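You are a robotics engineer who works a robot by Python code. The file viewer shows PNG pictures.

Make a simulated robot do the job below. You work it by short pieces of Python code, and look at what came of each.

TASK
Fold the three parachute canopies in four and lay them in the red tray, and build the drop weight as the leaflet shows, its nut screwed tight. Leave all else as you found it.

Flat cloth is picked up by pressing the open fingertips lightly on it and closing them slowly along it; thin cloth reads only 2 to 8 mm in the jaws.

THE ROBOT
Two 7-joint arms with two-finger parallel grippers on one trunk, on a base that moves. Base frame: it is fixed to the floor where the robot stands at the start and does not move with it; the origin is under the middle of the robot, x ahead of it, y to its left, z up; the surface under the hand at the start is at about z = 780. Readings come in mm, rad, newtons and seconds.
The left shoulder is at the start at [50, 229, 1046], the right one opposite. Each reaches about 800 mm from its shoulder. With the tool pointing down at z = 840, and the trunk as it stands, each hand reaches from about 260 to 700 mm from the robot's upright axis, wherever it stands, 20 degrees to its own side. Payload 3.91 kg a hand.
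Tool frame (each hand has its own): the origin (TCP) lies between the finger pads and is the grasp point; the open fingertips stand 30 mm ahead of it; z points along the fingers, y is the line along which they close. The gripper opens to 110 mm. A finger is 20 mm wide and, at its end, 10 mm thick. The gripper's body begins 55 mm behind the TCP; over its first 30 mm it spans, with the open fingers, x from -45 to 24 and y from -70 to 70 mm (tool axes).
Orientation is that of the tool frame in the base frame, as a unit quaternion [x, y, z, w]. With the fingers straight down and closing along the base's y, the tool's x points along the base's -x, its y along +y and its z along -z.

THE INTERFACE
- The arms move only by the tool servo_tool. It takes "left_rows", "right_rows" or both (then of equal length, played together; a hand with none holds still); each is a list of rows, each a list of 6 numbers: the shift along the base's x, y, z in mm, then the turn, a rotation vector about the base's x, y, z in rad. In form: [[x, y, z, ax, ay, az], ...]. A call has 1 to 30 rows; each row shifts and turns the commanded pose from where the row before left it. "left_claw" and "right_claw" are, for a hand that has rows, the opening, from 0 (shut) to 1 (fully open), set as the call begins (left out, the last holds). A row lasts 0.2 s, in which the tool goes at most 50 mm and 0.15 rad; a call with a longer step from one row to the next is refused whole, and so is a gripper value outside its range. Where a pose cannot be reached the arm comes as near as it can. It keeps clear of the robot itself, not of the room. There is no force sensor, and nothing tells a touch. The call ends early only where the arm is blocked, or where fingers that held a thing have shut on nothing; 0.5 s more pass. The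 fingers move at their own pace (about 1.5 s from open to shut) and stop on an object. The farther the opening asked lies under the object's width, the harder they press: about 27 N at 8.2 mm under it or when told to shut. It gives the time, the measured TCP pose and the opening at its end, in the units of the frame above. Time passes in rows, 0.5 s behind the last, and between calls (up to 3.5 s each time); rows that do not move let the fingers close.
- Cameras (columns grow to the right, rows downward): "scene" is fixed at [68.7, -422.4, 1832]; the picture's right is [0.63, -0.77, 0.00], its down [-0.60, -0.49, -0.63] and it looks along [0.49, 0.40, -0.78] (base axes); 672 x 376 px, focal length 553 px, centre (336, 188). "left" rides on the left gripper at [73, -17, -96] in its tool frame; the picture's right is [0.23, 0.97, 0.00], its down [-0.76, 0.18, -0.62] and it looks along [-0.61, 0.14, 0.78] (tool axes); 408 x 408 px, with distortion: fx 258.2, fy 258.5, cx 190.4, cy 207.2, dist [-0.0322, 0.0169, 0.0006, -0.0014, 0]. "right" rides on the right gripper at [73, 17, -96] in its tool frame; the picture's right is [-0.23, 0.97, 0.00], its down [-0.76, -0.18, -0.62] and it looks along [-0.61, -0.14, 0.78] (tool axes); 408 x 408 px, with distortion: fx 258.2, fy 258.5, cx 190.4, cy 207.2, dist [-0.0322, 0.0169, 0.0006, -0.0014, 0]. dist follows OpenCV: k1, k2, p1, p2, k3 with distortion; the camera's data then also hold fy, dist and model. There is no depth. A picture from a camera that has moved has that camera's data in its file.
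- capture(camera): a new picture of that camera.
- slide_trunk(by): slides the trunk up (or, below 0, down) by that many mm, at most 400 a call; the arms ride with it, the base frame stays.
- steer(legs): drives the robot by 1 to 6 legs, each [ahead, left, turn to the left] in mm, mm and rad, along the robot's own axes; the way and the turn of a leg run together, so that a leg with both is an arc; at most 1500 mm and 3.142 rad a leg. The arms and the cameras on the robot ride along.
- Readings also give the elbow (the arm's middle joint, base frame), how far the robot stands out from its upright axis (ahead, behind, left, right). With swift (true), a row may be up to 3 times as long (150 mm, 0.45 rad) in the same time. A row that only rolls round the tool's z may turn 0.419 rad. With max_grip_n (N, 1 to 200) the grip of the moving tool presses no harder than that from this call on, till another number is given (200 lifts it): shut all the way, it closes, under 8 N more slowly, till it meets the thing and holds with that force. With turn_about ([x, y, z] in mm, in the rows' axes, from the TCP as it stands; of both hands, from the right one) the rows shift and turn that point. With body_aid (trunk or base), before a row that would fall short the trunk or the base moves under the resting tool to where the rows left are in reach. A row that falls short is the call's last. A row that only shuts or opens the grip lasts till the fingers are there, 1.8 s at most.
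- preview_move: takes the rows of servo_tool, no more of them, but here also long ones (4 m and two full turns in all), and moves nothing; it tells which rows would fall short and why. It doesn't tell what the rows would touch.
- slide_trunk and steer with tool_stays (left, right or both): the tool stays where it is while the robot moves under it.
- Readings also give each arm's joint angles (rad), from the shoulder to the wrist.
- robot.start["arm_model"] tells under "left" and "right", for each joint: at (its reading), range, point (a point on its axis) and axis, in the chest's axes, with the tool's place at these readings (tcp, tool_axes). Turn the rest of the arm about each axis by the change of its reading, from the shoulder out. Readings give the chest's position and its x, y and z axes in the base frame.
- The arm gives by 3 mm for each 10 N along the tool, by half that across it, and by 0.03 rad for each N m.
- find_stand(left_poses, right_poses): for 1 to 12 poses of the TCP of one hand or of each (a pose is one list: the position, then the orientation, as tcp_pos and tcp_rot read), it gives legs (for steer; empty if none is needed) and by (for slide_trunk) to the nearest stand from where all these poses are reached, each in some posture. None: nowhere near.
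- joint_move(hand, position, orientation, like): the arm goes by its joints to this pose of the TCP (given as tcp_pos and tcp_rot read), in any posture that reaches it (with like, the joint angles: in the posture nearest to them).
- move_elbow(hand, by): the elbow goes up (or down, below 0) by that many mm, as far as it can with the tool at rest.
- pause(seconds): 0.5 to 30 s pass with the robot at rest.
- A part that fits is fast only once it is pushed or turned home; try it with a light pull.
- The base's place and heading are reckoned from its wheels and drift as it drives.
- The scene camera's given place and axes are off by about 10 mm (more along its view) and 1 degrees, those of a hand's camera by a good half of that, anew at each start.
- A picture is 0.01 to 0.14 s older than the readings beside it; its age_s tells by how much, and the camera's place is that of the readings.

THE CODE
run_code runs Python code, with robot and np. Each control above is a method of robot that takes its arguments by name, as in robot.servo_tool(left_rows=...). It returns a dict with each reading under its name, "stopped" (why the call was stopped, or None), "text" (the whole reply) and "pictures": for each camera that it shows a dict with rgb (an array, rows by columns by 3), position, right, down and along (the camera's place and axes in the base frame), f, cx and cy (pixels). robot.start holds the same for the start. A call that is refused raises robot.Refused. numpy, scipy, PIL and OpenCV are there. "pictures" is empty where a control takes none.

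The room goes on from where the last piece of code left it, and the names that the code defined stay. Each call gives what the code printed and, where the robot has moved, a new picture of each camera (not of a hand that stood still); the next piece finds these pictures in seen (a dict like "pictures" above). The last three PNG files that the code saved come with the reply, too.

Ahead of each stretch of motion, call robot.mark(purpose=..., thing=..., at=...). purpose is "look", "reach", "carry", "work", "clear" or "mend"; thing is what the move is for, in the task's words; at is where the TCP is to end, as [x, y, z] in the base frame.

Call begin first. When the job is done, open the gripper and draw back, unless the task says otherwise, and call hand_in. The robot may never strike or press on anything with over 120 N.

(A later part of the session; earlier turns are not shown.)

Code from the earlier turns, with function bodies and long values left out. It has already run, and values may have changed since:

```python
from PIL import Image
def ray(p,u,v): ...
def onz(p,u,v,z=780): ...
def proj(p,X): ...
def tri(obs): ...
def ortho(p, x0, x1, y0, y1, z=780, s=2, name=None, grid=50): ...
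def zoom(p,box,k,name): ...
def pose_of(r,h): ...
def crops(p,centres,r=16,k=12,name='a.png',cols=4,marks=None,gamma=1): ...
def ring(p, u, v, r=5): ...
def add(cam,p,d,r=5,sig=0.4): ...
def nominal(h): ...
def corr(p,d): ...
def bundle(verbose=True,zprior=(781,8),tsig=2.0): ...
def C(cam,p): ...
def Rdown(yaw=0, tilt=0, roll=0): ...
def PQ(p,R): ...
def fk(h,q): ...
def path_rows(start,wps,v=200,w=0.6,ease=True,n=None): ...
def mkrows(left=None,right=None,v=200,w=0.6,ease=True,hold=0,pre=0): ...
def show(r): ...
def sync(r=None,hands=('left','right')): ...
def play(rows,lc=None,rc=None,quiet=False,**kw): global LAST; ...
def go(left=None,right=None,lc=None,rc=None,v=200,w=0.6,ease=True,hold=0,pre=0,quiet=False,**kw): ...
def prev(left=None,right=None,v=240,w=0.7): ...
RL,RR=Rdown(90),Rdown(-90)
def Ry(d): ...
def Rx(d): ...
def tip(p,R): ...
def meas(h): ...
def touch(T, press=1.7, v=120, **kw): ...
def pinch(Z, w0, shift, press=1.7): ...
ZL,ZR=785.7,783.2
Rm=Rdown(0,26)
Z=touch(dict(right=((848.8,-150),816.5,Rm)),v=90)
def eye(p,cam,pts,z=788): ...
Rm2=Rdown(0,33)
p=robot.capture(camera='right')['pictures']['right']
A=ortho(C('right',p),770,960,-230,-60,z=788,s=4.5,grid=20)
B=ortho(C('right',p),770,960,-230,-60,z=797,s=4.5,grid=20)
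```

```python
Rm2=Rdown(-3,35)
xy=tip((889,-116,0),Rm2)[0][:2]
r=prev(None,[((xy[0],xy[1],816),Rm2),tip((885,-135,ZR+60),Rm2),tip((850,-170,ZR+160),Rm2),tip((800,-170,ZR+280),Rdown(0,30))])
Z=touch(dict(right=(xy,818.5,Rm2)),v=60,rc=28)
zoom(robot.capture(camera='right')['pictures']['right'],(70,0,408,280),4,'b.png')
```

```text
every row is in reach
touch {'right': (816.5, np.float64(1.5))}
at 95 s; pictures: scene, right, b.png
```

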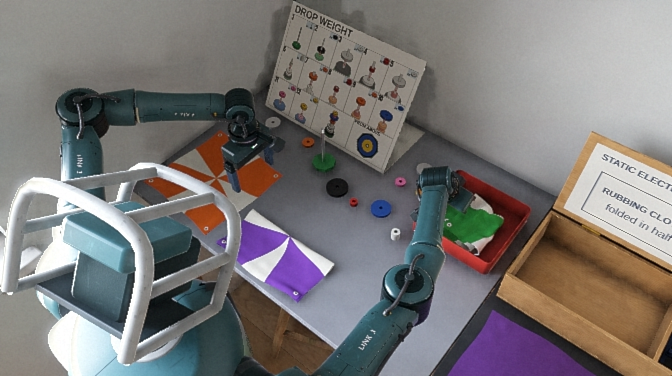

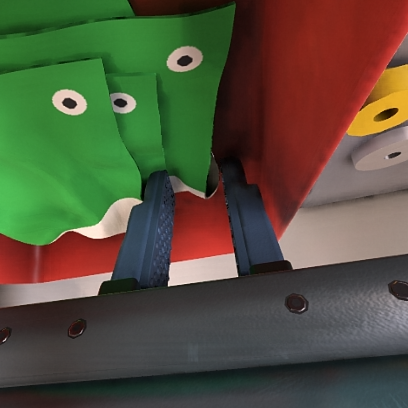

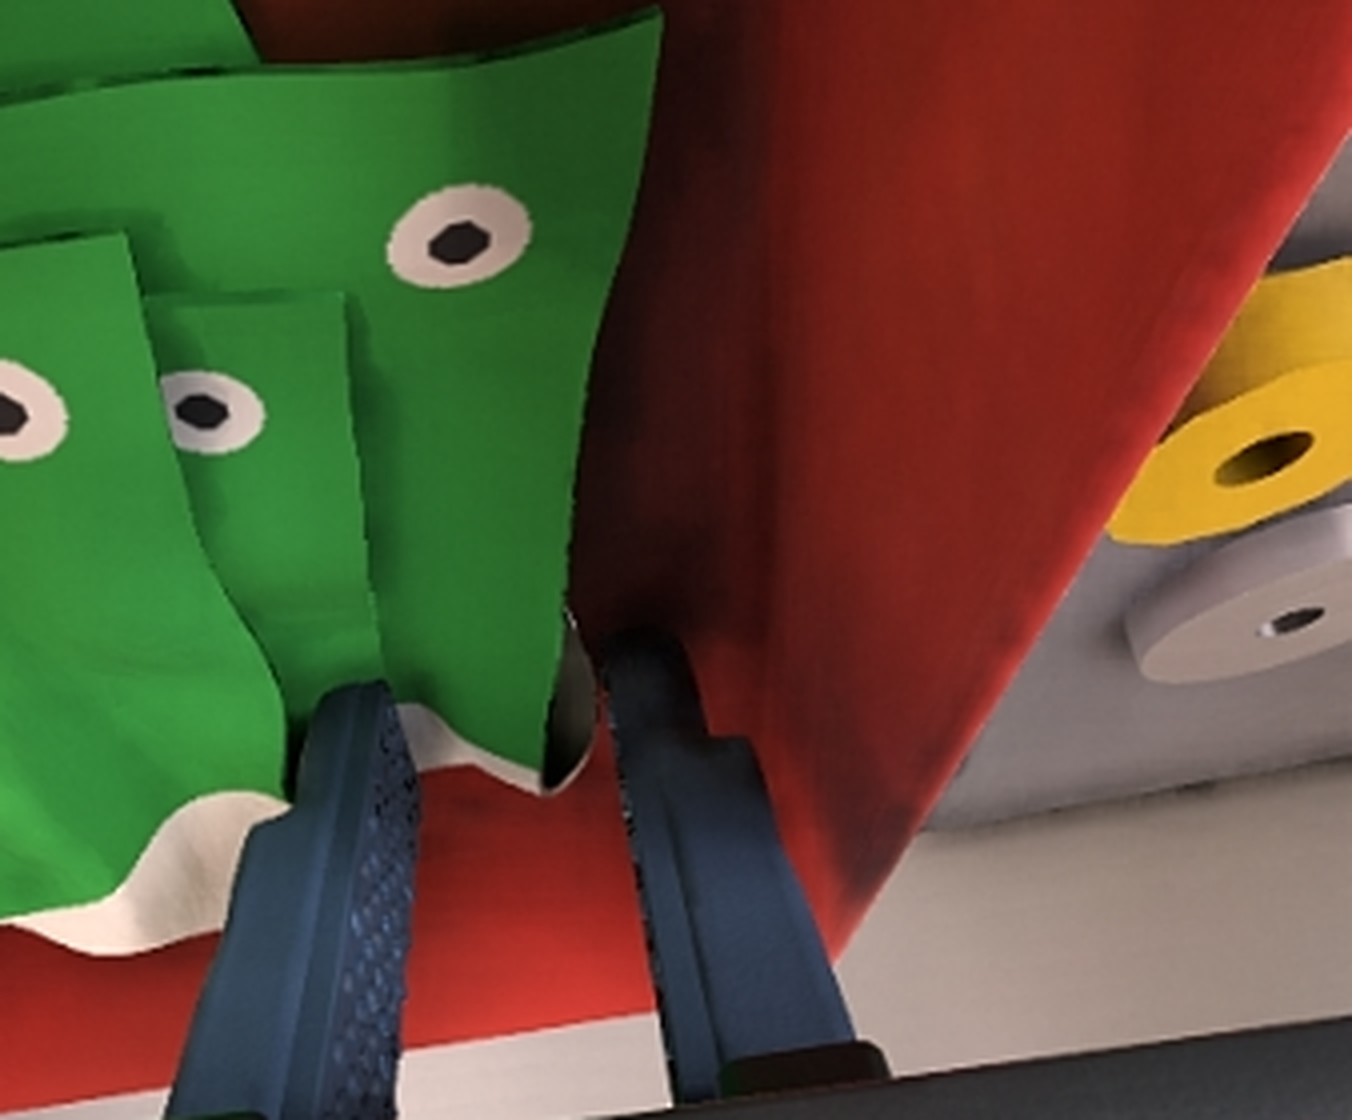

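```python
r=pinch(Z,28,dict(right=(0.05,-1)),press=1.3)
r=go(None,[tip((884,-128,ZR+40),Rm2),tip((875,-140,ZR+90),Rm2)],v=70)
zoom(robot.capture(camera='right')['pictures']['right'],(0,0,408,280),3,'b.png')
```

```text
t=97.3 
 L tcp [599.9 285.9 891.2] err [-0.1  0.9  1.2] rot 0.005 w 100.1 elbow [ 362.  464. 1124.] q [2.02, 0.92, -2.06, 1.72, -1.33, 1.41, -0.86]
 R tcp [ 872.8 -125.7  818.1] err [0.4 1.4 0.9] rot 0.005 w 2.0 elbow [ 487. -231. 1010.] q [1.46, 0.07, -1.62, 0.52, -1.93, 0.92, -2.5] 
 base [130.1, -3.8, 0.003] out [770.0, 300.0, 540.0, 300.0] chest z 1045.7
t=99.1 
 L tcp [600.2 285.8 891. ] err [0.2 0.8 1. ] rot 0.005 w 100.1 elbow [ 362.  464. 1124.] q [2.02, 0.92, -2.06, 1.72, -1.33, 1.41, -0.86]
 R tcp [ 857.8 -138.2  897.1] err [-0.   0.9 -0.7] rot 0.003 w 2.0 elbow [ 485. -277. 1053.] q [1.6, 0.22, -1.61, 0.79, -1.92, 1.08, -2.42] 
 base [130.1, -3.9, 0.003] out [750.0, 300.0, 540.0, 340.0] chest z 1045.6
at 99 s; pictures: scene, right, b.png
```

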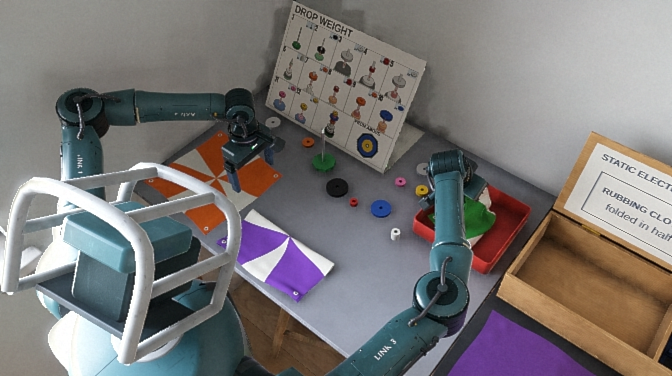

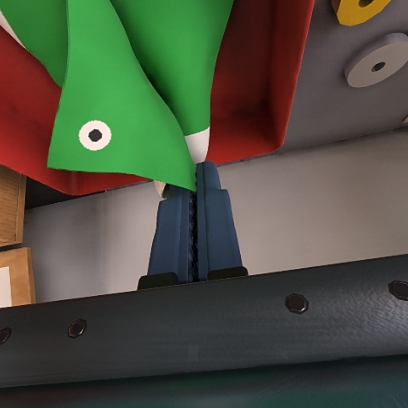

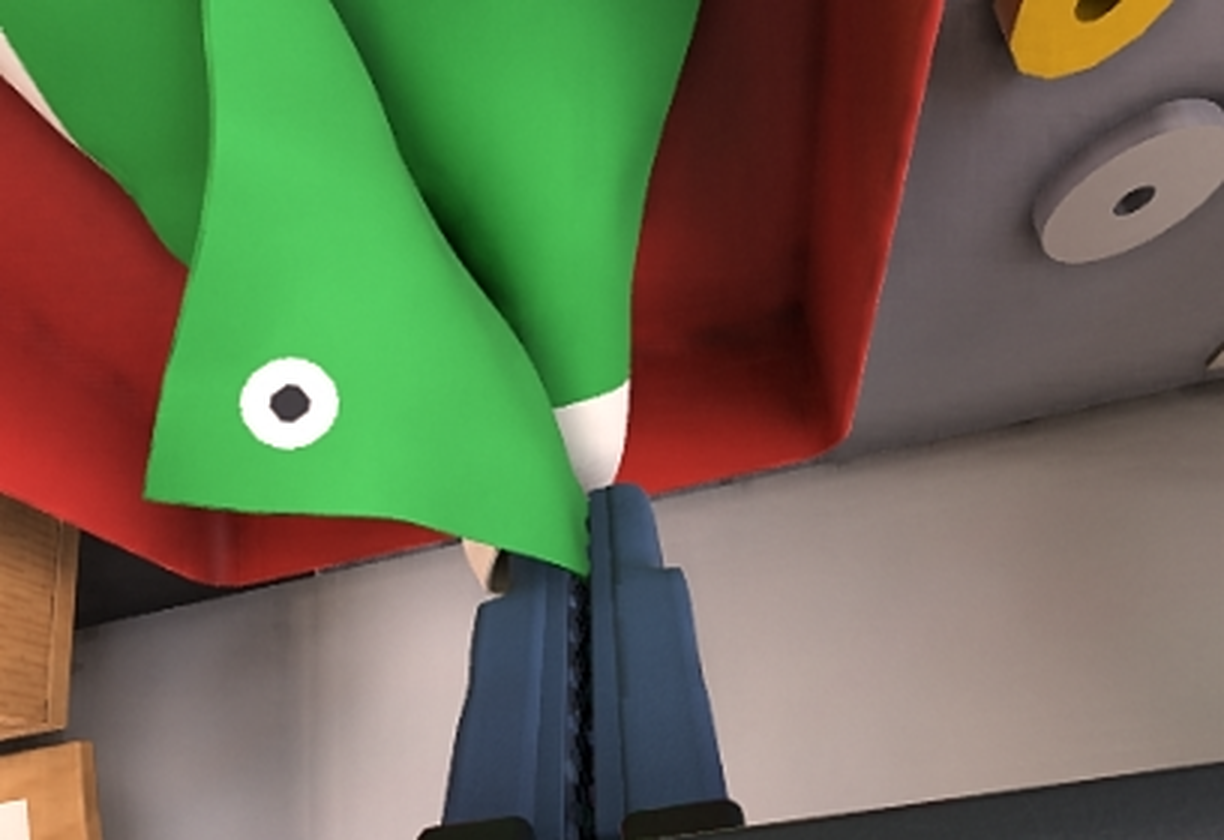

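```python
Rw=[tip((850,-150,ZR+180),Rm2),tip((820,-160,ZR+270),Rdown(0,32)),tip((770,-160,ZR+335),Rdown(0,30)),tip((660,-150,ZR+335),Rdown(0,28))]
r=prev(None,Rw)
if 'every row' in r['text']:
    robot.mark(purpose='mend',thing='green canopy',at=Rw[-1][0].tolist())
    r=go(None,Rw,v=130,hold=3)
    zoom(robot.capture(camera='scene')['pictures']['scene'],(320,130,500,330),6,'b.png')
```

```text
every row is in reach
t=103.3 
 L tcp [600.2 285.8 891. ] err [0.2 0.8 1. ] rot 0.005 w 100.1 elbow [ 362.  464. 1124.] q [2.02, 0.92, -2.06, 1.72, -1.33, 1.41, -0.86]
 R tcp [ 646.7 -149.2 1144.4] err [ 0.8  0.8 -0.3] rot 0.003 w 2.0 elbow [ 417. -379. 1178.] q [2.06, 0.56, -1.4, 1.52, -1.58, 1.75, -2.18] 
 base [130.1, -3.9, 0.001] out [540.0, 300.0, 540.0, 450.0] chest z 1045.6
at 103 s; pictures: scene, right, b.png
```

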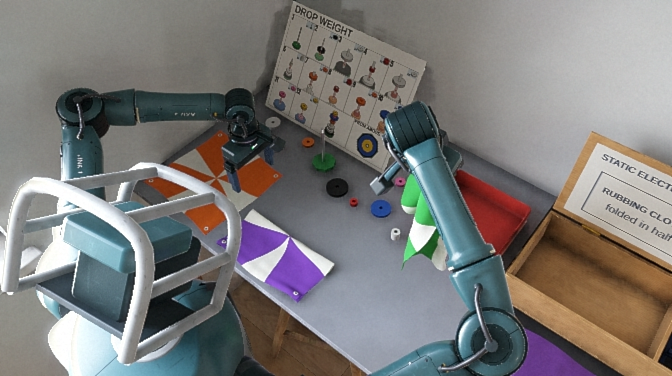

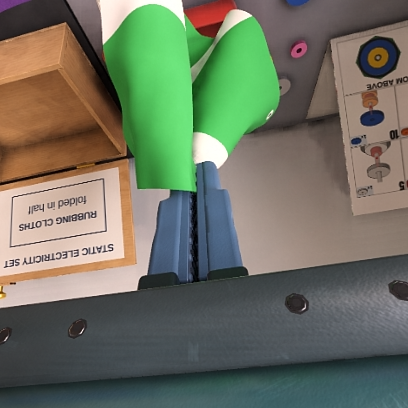

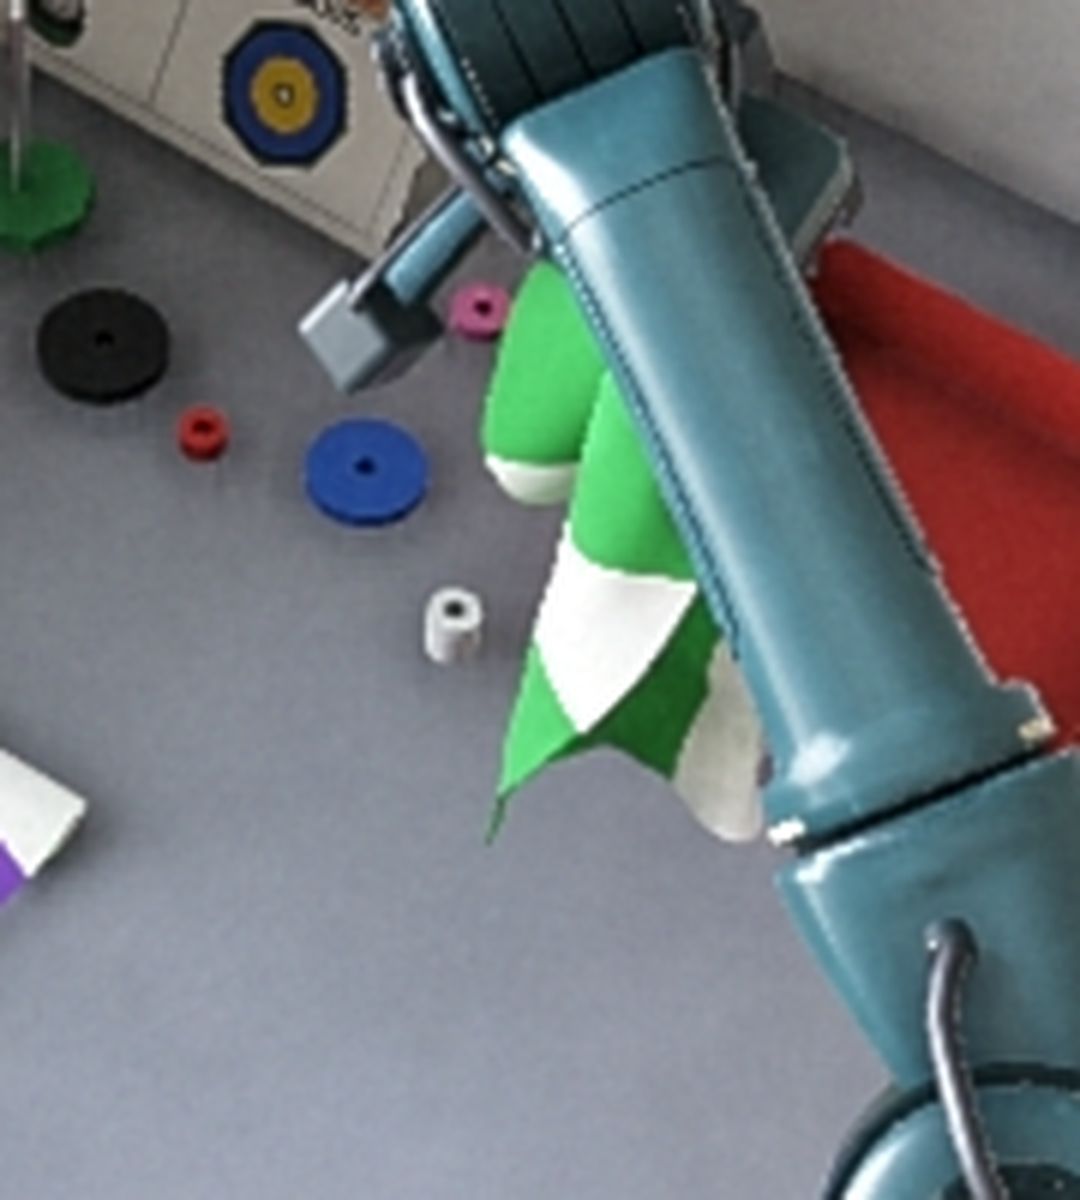

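```python
Rw=[tip((520,-150,ZR+310),Rdown(0,18)),tip((455,-150,ZR+265),Rdown(0,10)),tip((480,-150,ZR+205),Rdown(0,4)),tip((540,-150,ZR+135),Rdown(0,-6)),tip((595,-150,ZR+80),Rdown(0,-14))]
r=prev(None,Rw+[tip((665,-150,ZR+15),Rdown(0,-22))])
if 'every row' in r['text']:
    robot.mark(purpose='mend',thing='green canopy',at=[675,-150,826])
    r=go(None,Rw,v=140)
    zoom(robot.capture(camera='scene')['pictures']['scene'],(290,220,490,376),6,'b.png')
```

```text
every row is in reach
t=111.1 
 L tcp [600.2 285.8 891. ] err [0.2 0.8 1. ] rot 0.005 w 100.1 elbow [ 362.  464. 1124.] q [2.02, 0.92, -2.06, 1.72, -1.33, 1.41, -0.86]
 R tcp [ 603.1 -149.   891.4] err [ 0.8  1.  -0.9] rot 0.003 w 2.0 elbow [ 450. -375. 1083.] q [1.72, 0.55, -1.69, 1.47, -1.25, 1.69, -2.22] 
 base [130.1, -3.9, 0.001] out [570.0, 300.0, 540.0, 440.0] chest z 1045.4
at 111 s; pictures: scene, right, b.png
```

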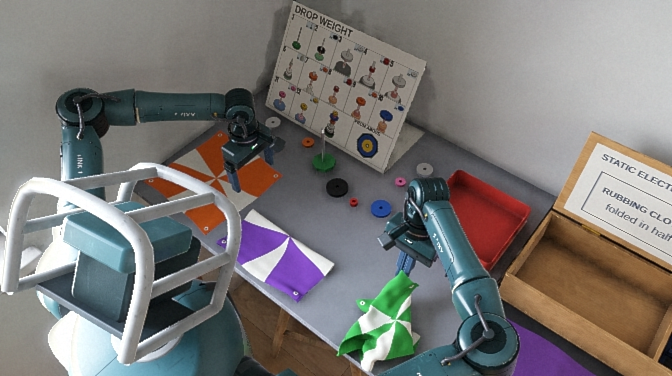

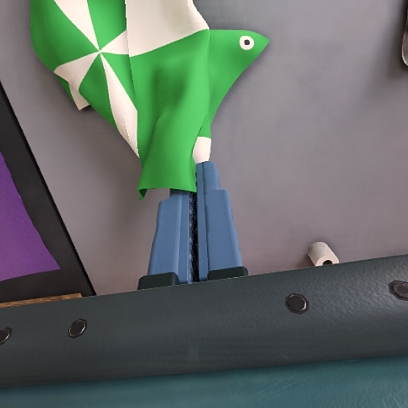

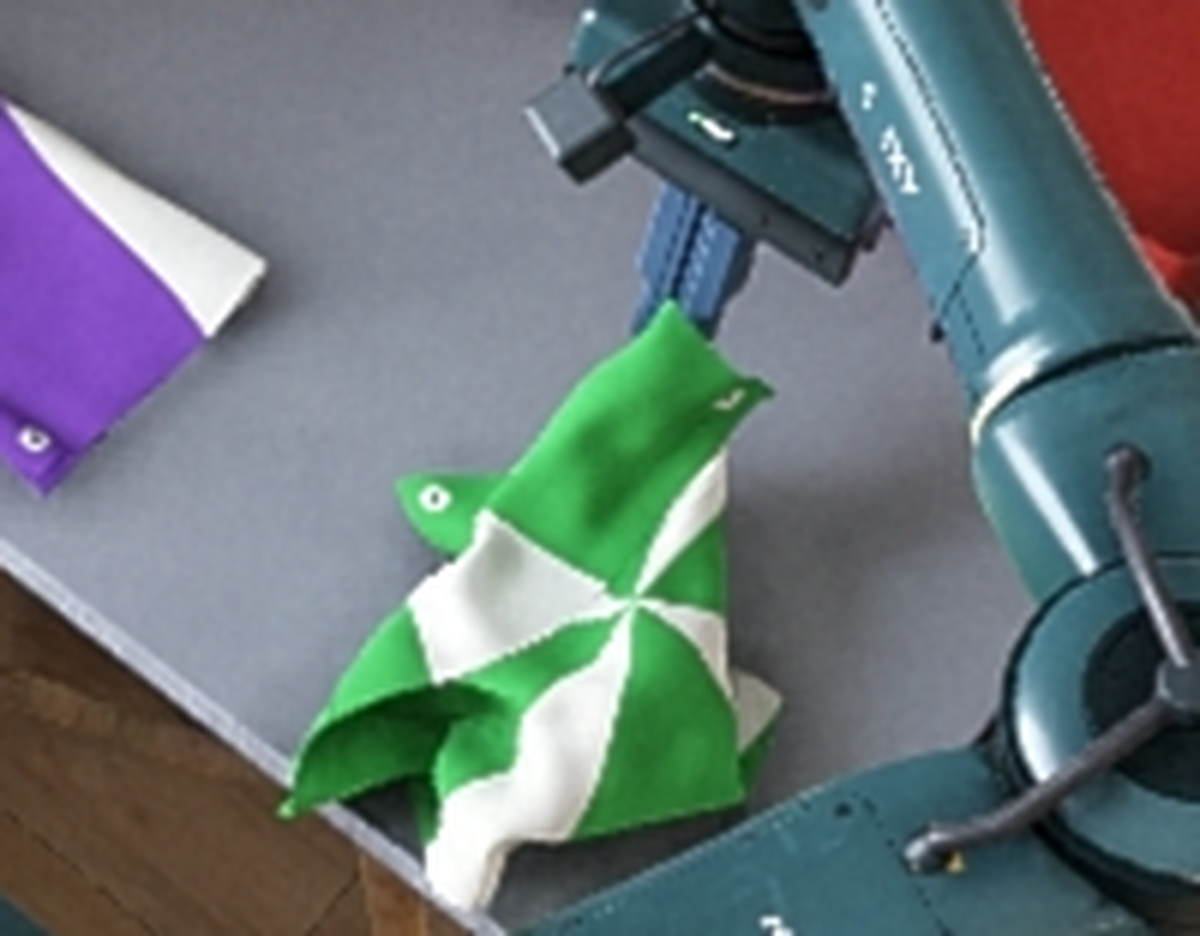

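```python
r=go(None,[tip((635,-152,ZR+45),Rdown(0,-18)),tip((668,-155,ZR+18),Rdown(0,-22))],v=90,quiet=True)
r=go(None,[tip((668,-155,ZR+24),Rdown(0,-20))],rc=60,v=30,hold=1,quiet=True)
r=go(None,[tip((672,-160,ZR+70),Rdown(-10,-12)),((640,-230,925),Rdown(-60,0))],rc=40,v=150,w=0.7)
Sx=robot.capture(camera='scene')['pictures']['scene']
zoom(Sx,(290,220,490,376),6,'b.png');ortho(C('scene',Sx),400,740,-320,20,z=787,s=3,grid=20,name='a.png');
```

```text
t=116.3 
 L tcp [600.2 285.8 891. ] err [0.2 0.8 1. ] rot 0.005 w 100.1 elbow [ 363.  464. 1125.] q [2.02, 0.92, -2.06, 1.72, -1.33, 1.41, -0.86]
 R tcp [ 639.8 -229.5  924.2] err [-0.2  0.5 -0.8] rot 0.003 w 39.8 elbow [ 411. -425. 1111.] q [1.86, 0.74, -1.78, 1.53, -1.36, 1.57, -1.32] 
 base [130.1, -3.8, 0.003] out [570.0, 300.0, 540.0, 490.0] chest z 1046.0
at 116 s; pictures: scene, right, b.png, a.png
```

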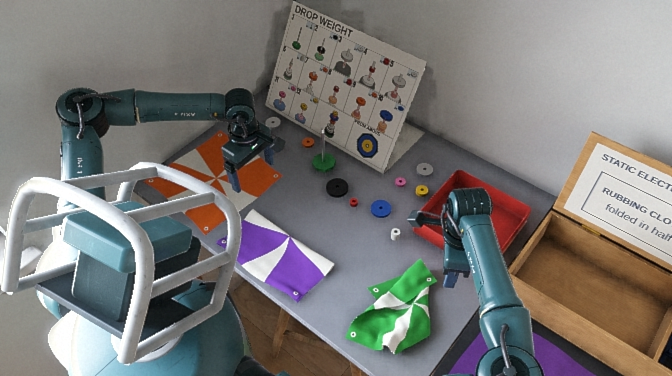

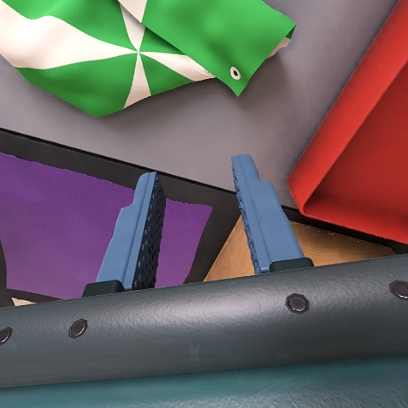

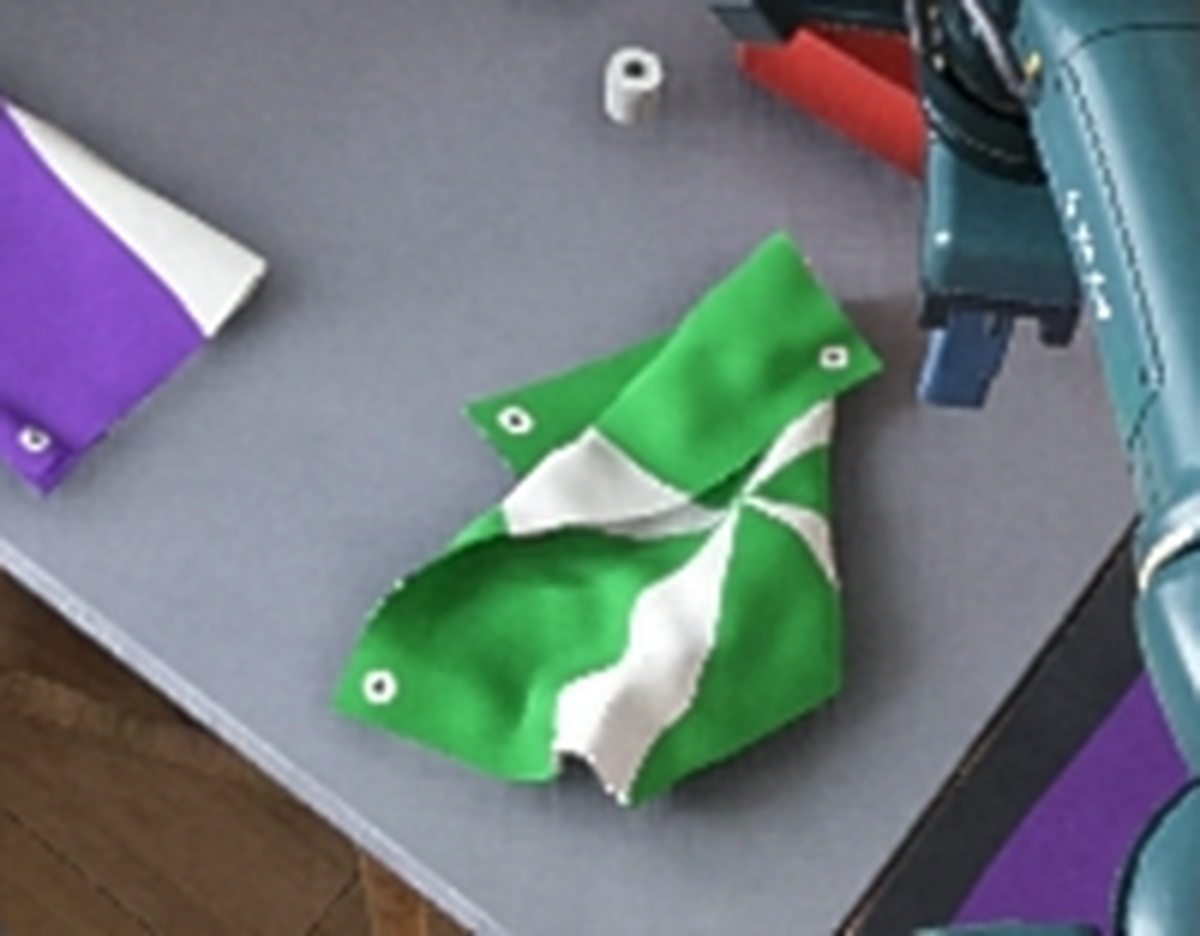

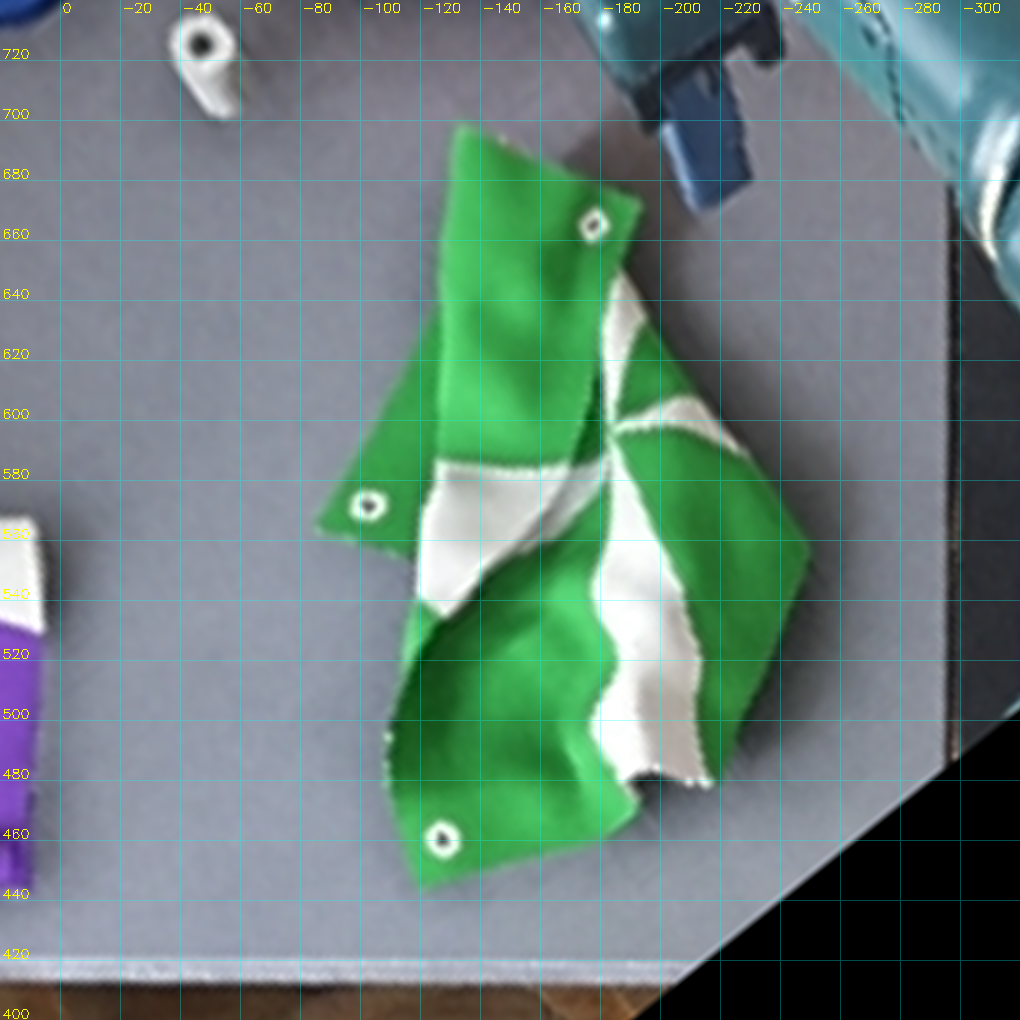

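```python
P17=dict(seen);RC=C('right',P17['right']);SC_=C('scene',Sx)
zoom(P17['right'],(100,0,340,150),6,'b.png')
print('eyeA',tri([(RC,*ring(P17['right'],235,72,9)),(SC_,*ring(Sx,428.5,279,3))]))
print('A',tri([(RC,238,96.5),(SC_,436.5,281)]))
print('leftfold',tri([(RC,297,25),(SC_,420.3,258.3)]))
print('centre',tri([(RC,138.5,52.5),(SC_,413.3,302.7)]))
print('B',onz(SC_,*ring(Sx,375.3,289.5,4),784),onz(SC_,366.8,287.3,784))
A=ortho(RC,560,740,-260,-100,z=784,s=4.5,grid=20);B=ortho(RC,560,740,-260,-100,z=800,s=4.5,grid=20)
Image.fromarray(np.hstack([A,B])).save('a.png')
```

```text
eyeA (array([ 654.8, -184.2,  807.8]), [array([-1. , -2.7]), array([ 0.9, -0.2])])
A (array([ 664.1, -199.2,  804.3]), [array([-1.5, -2.9]), array([ 1.1, -0.4])])
leftfold (array([ 678.3, -145.4,  823. ]), [array([-0.5, -3.3]), array([ 0.8, -0.1])])
centre (array([ 585.6, -191.3,  810.9]), [array([-1.1, -3.4]), array([1., 0.])])
B [ 573.1 -101.7  784. ] [566.  -83.7 784. ]
at 116 s; pictures: b.png, a.png
```

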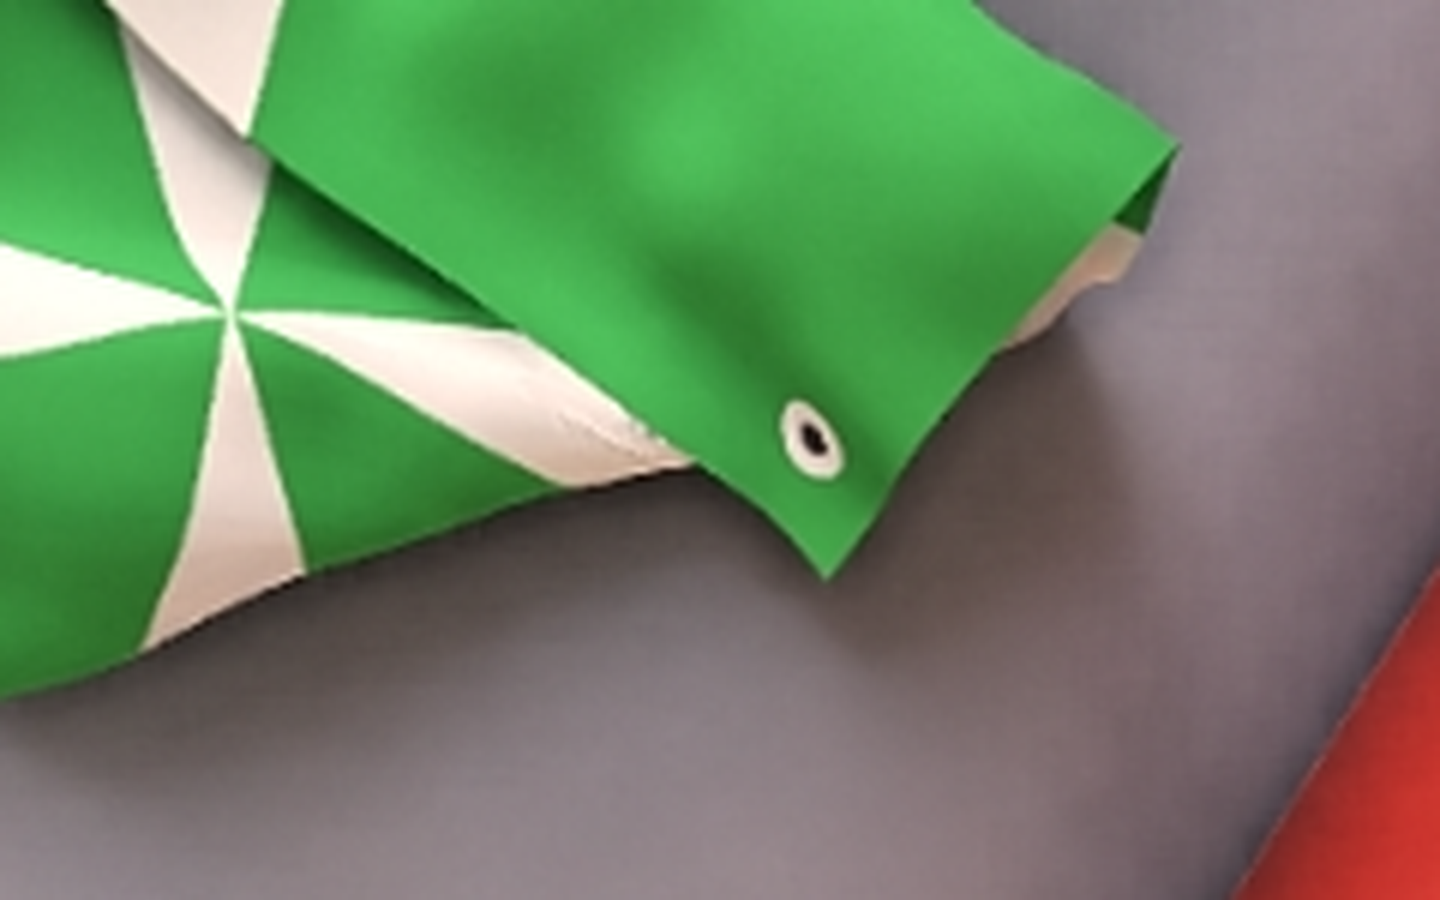

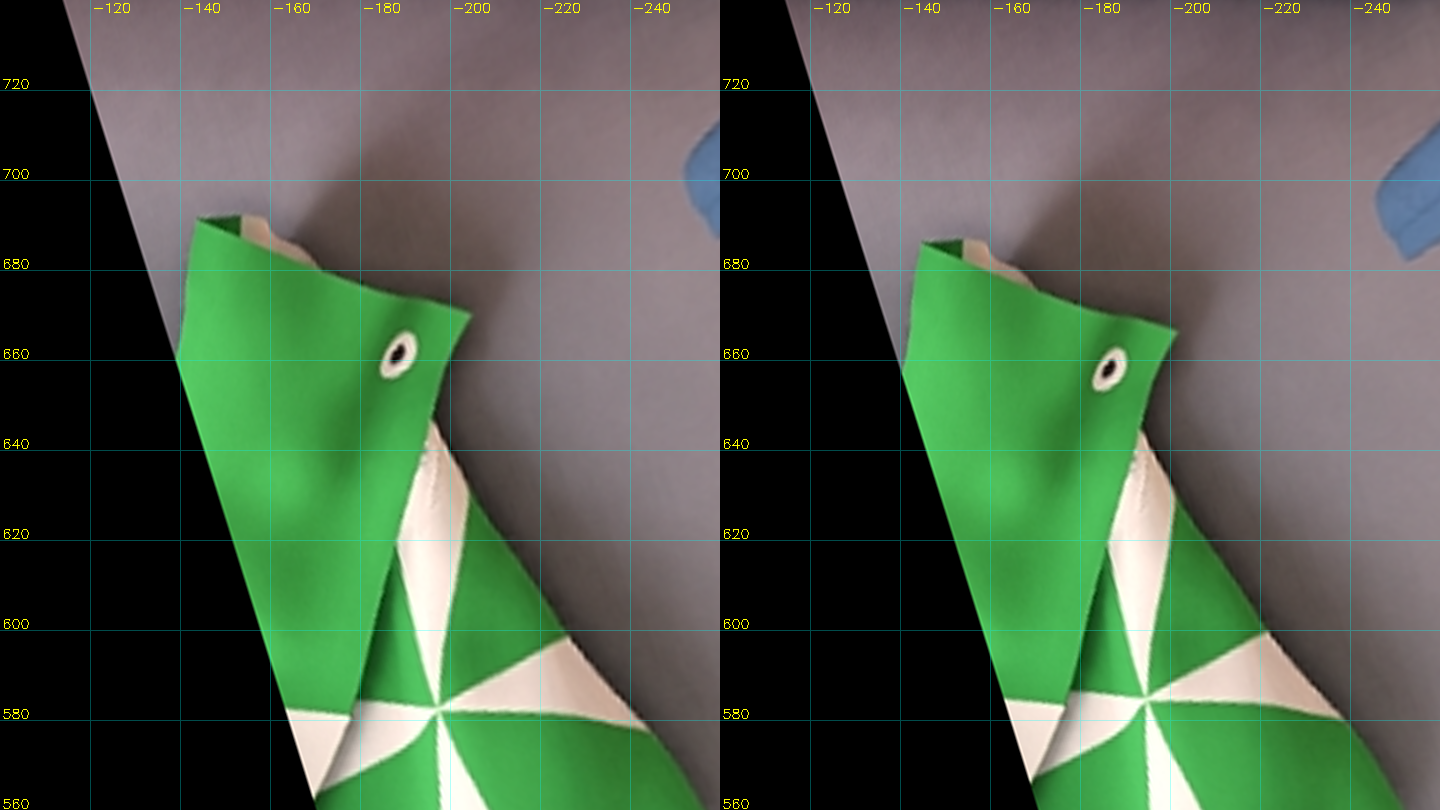

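```python
Ra=Rx(40)@Rdown(0)
tA=np.array([664,-184,804.])
Rw=[((655,-235,885),Rx(20)@Rdown(-25)),tip(tA-45*Ra[:,2],Ra),tip(tA-18*Ra[:,2],Ra)]
r=prev(None,Rw+[tip(tA,Ra)])
robot.mark(purpose='mend',thing='green canopy',at=tip(tA,Ra)[0].tolist())
r=go(None,Rw,rc=42,v=110,w=0.7)
p=robot.capture(camera='right')['pictures']['right'];zoom(p,(70,60,330,300),4,'b.png');P18=p
```

```text
every row is in reach
t=119.2 
 L tcp [600.2 285.8 891. ] err [0.2 0.8 1. ] rot 0.005 w 100.1 elbow [ 363.  464. 1125.] q [2.02, 0.92, -2.06, 1.72, -1.33, 1.41, -0.85]
 R tcp [ 664.6 -213.7  840.4] err [ 0.6  1.2 -0.4] rot 0.005 w 42.8 elbow [ 390. -454. 1012.] q [1.4, 0.87, -1.5, 1.34, -1.0, 1.21, -2.82] 
 base [130.1, -3.9, 0.001] out [580.0, 300.0, 540.0, 520.0] chest z 1047.2
at 119 s; pictures: scene, right, b.png
```

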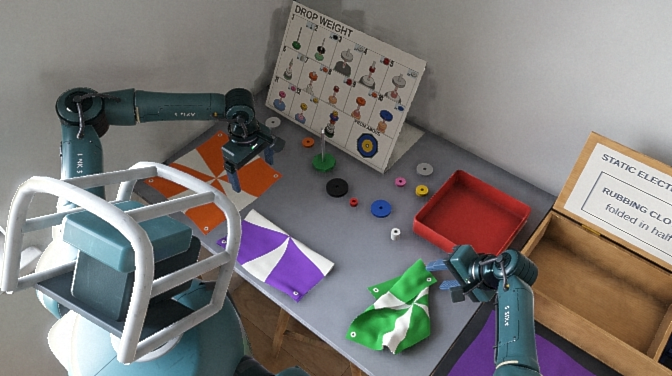

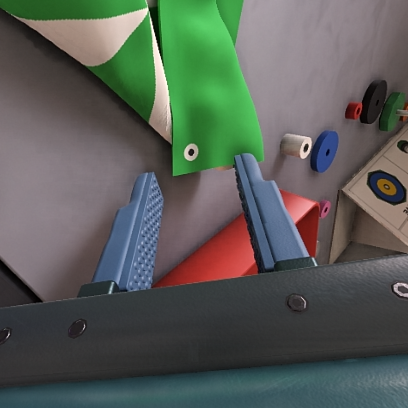

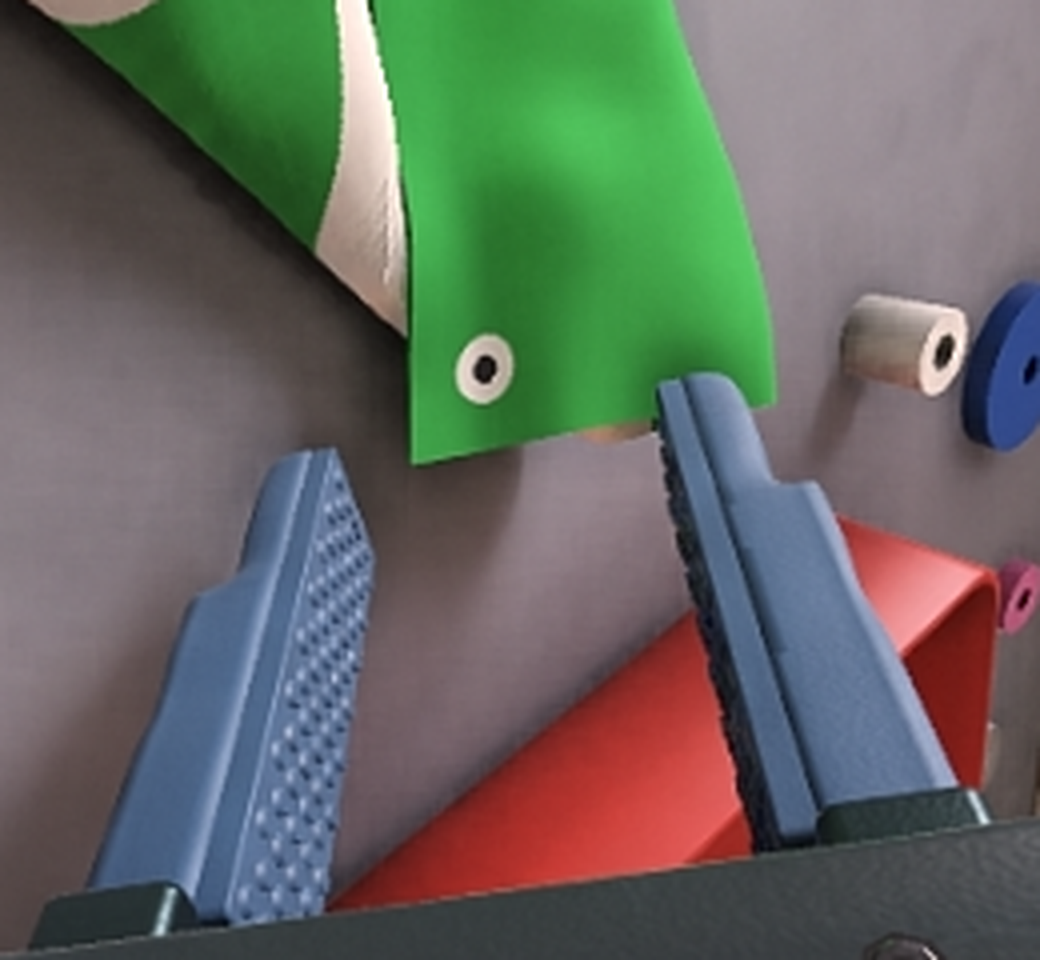

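```python
RC2=C('right',P18)
eA,res=tri([(RC,*ring(P17['right'],235,72,9)),(RC2,*ring(P18,191,152,10))]);print(eA,res)
cA,res=tri([(RC,238,96.5),(RC2,172.7,175.8)]);print(cA,res)
print('mid',tri([(RC,216,77),(RC2,171.5,143.5)]))
tA=np.array([eA[0]+5,eA[1]+1,804.]); print(tA,'corner in jaws',Ra.T@(cA-tA))
```

```text
[ 656.4 -185.8  804.7] [array([-0.4, -0.5]), array([0. , 0.9])]
[ 665.7 -200.7  802.4] [array([-0.7, -0.9]), array([0.1, 1.5])]
mid (array([ 646.2, -193.9,  800.8]), [array([1.2, 1.2]), array([-0.1, -2.3])])
[ 661.4 -184.8  804. ] corner in jaws [ -4.4 -13.2  -9. ]
at 119 s; pictures: none, as the robot has not moved
```

```python
tA=np.array([661,-182,804.])
r=go(None,[tip(tA,Ra)],v=50,quiet=True)
r=go(None,[tip(tA+[0,0,-1],Ra)],rc=0,v=30,hold=3)
assert r['right_gripper_width']>0.5
Rb=Rdown(45)
robot.mark(purpose='mend',thing='green canopy',at=[570,-95,880])
Lw=[((570,100,905),Rdown(70)),((560,-65,885),Rb)]
Rw=[tip((661,-205,825),Ra),tip((661,-245,845),Ra)]
r=prev(Lw,Rw)
r=go(Lw,Rw,lc=34,v=170)
Sx=robot.capture(camera='scene')['pictures']['scene']
p=robot.capture(camera='left')['pictures']['left'];P19=p
A=ortho(C('scene',Sx),420,720,-290,-30,z=785,s=3,grid=20);B=ortho(C('left',p),420,720,-290,-30,z=785.5,s=3,grid=20)
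Image.fromarray(np.hstack([A,B])).save('a.png')
```

```text
t=121.0 
 L tcp [600.2 285.8 891. ] err [0.2 0.8 1. ] rot 0.005 w 100.1 elbow [ 363.  464. 1125.] q [2.02, 0.92, -2.06, 1.72, -1.33, 1.41, -0.85]
 R tcp [ 661.2 -200.4  825. ] err [ 0.2  0.9 -1. ] rot 0.005 w 2.6 elbow [ 392. -451. 1005.] q [1.37, 0.86, -1.51, 1.37, -1.02, 1.16, -2.8] 
 base [130.1, -3.8, 0.003] out [580.0, 300.0, 540.0, 510.0] chest z 1047.2
every row is in reach
t=123.9 
 L tcp [560.1 -64.2 886. ] err [0.1 0.8 1. ] rot 0.006 w 33.8 elbow [ 476.  219. 1130.] q [1.86, 0.03, -1.83, 1.45, -1.25, 1.37, -1.0]
 R tcp [ 661.2 -262.9  867.1] err [ 0.2  1.4 -0.9] rot 0.005 w 2.6 elbow [ 373. -470. 1025.] q [1.45, 0.95, -1.49, 1.3, -0.96, 1.32, -2.89] 
 base [130.1, -3.8, 0.003] out [580.0, 300.0, 300.0, 530.0] chest z 1046.8
at 124 s; pictures: scene, right, left, a.png
```

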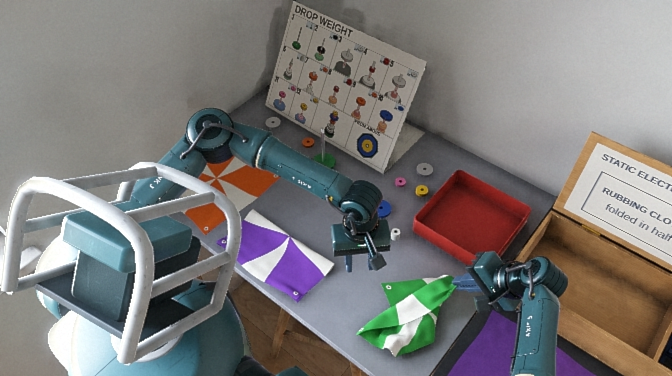

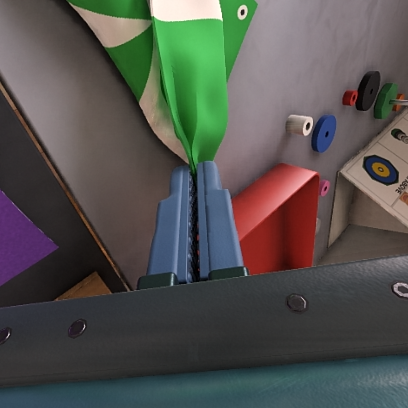

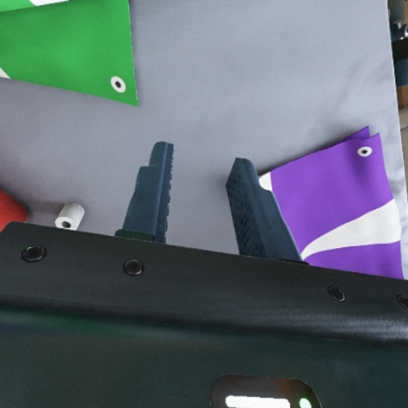

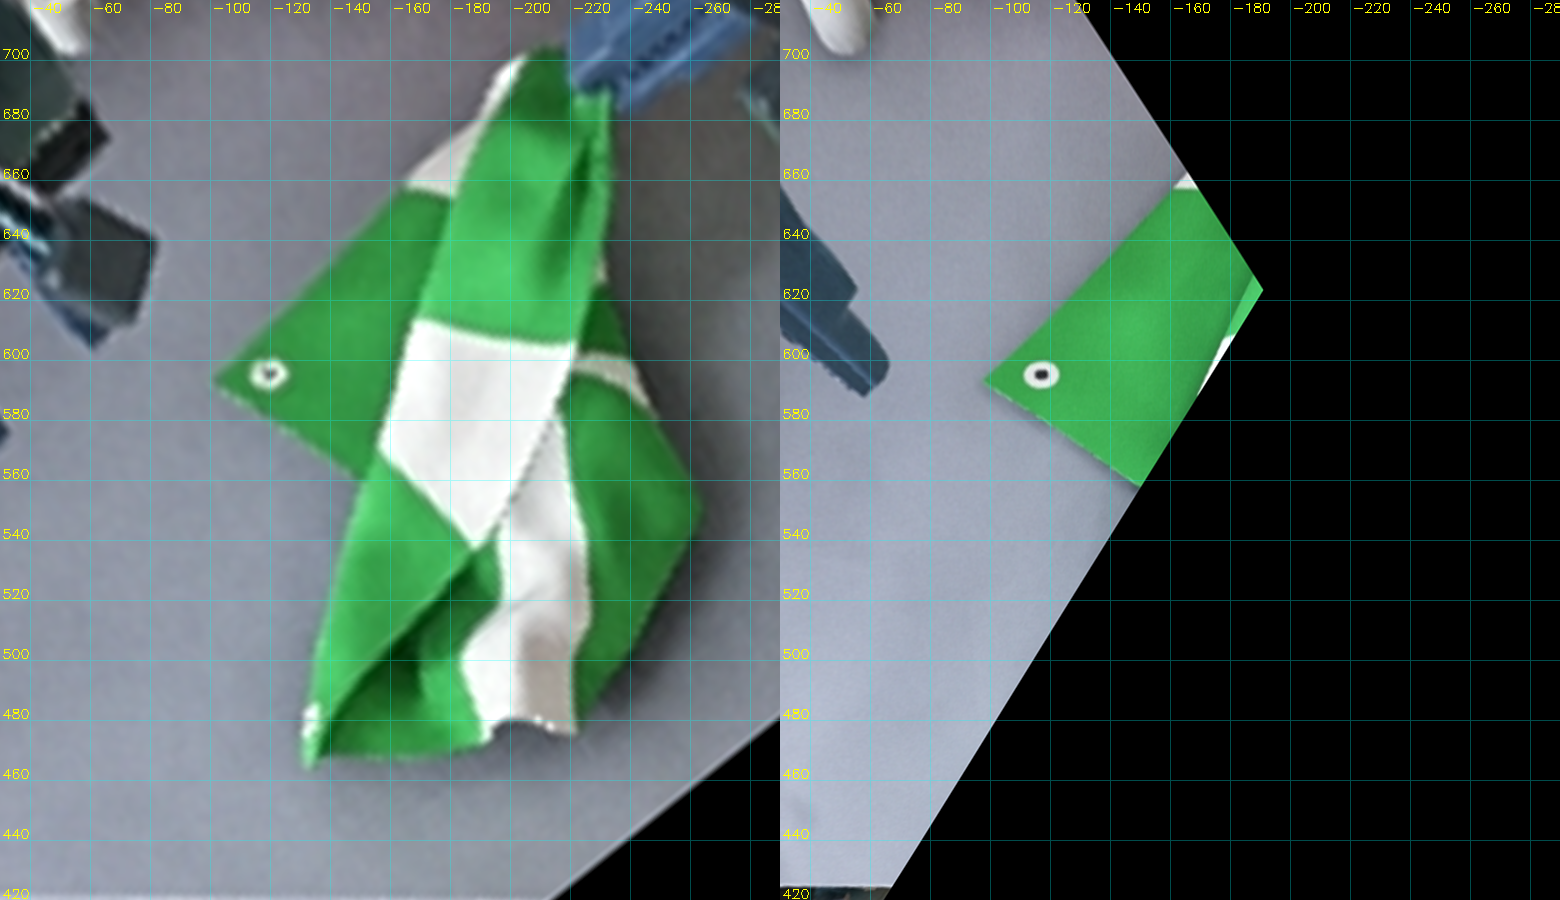

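```python
zoom(seen['right'],(130,70,260,230),8,'a.png');zoom(seen['scene'],(400,255,480,325),12,'b.png')
```

```text
at 124 s; pictures: a.png, b.png
```

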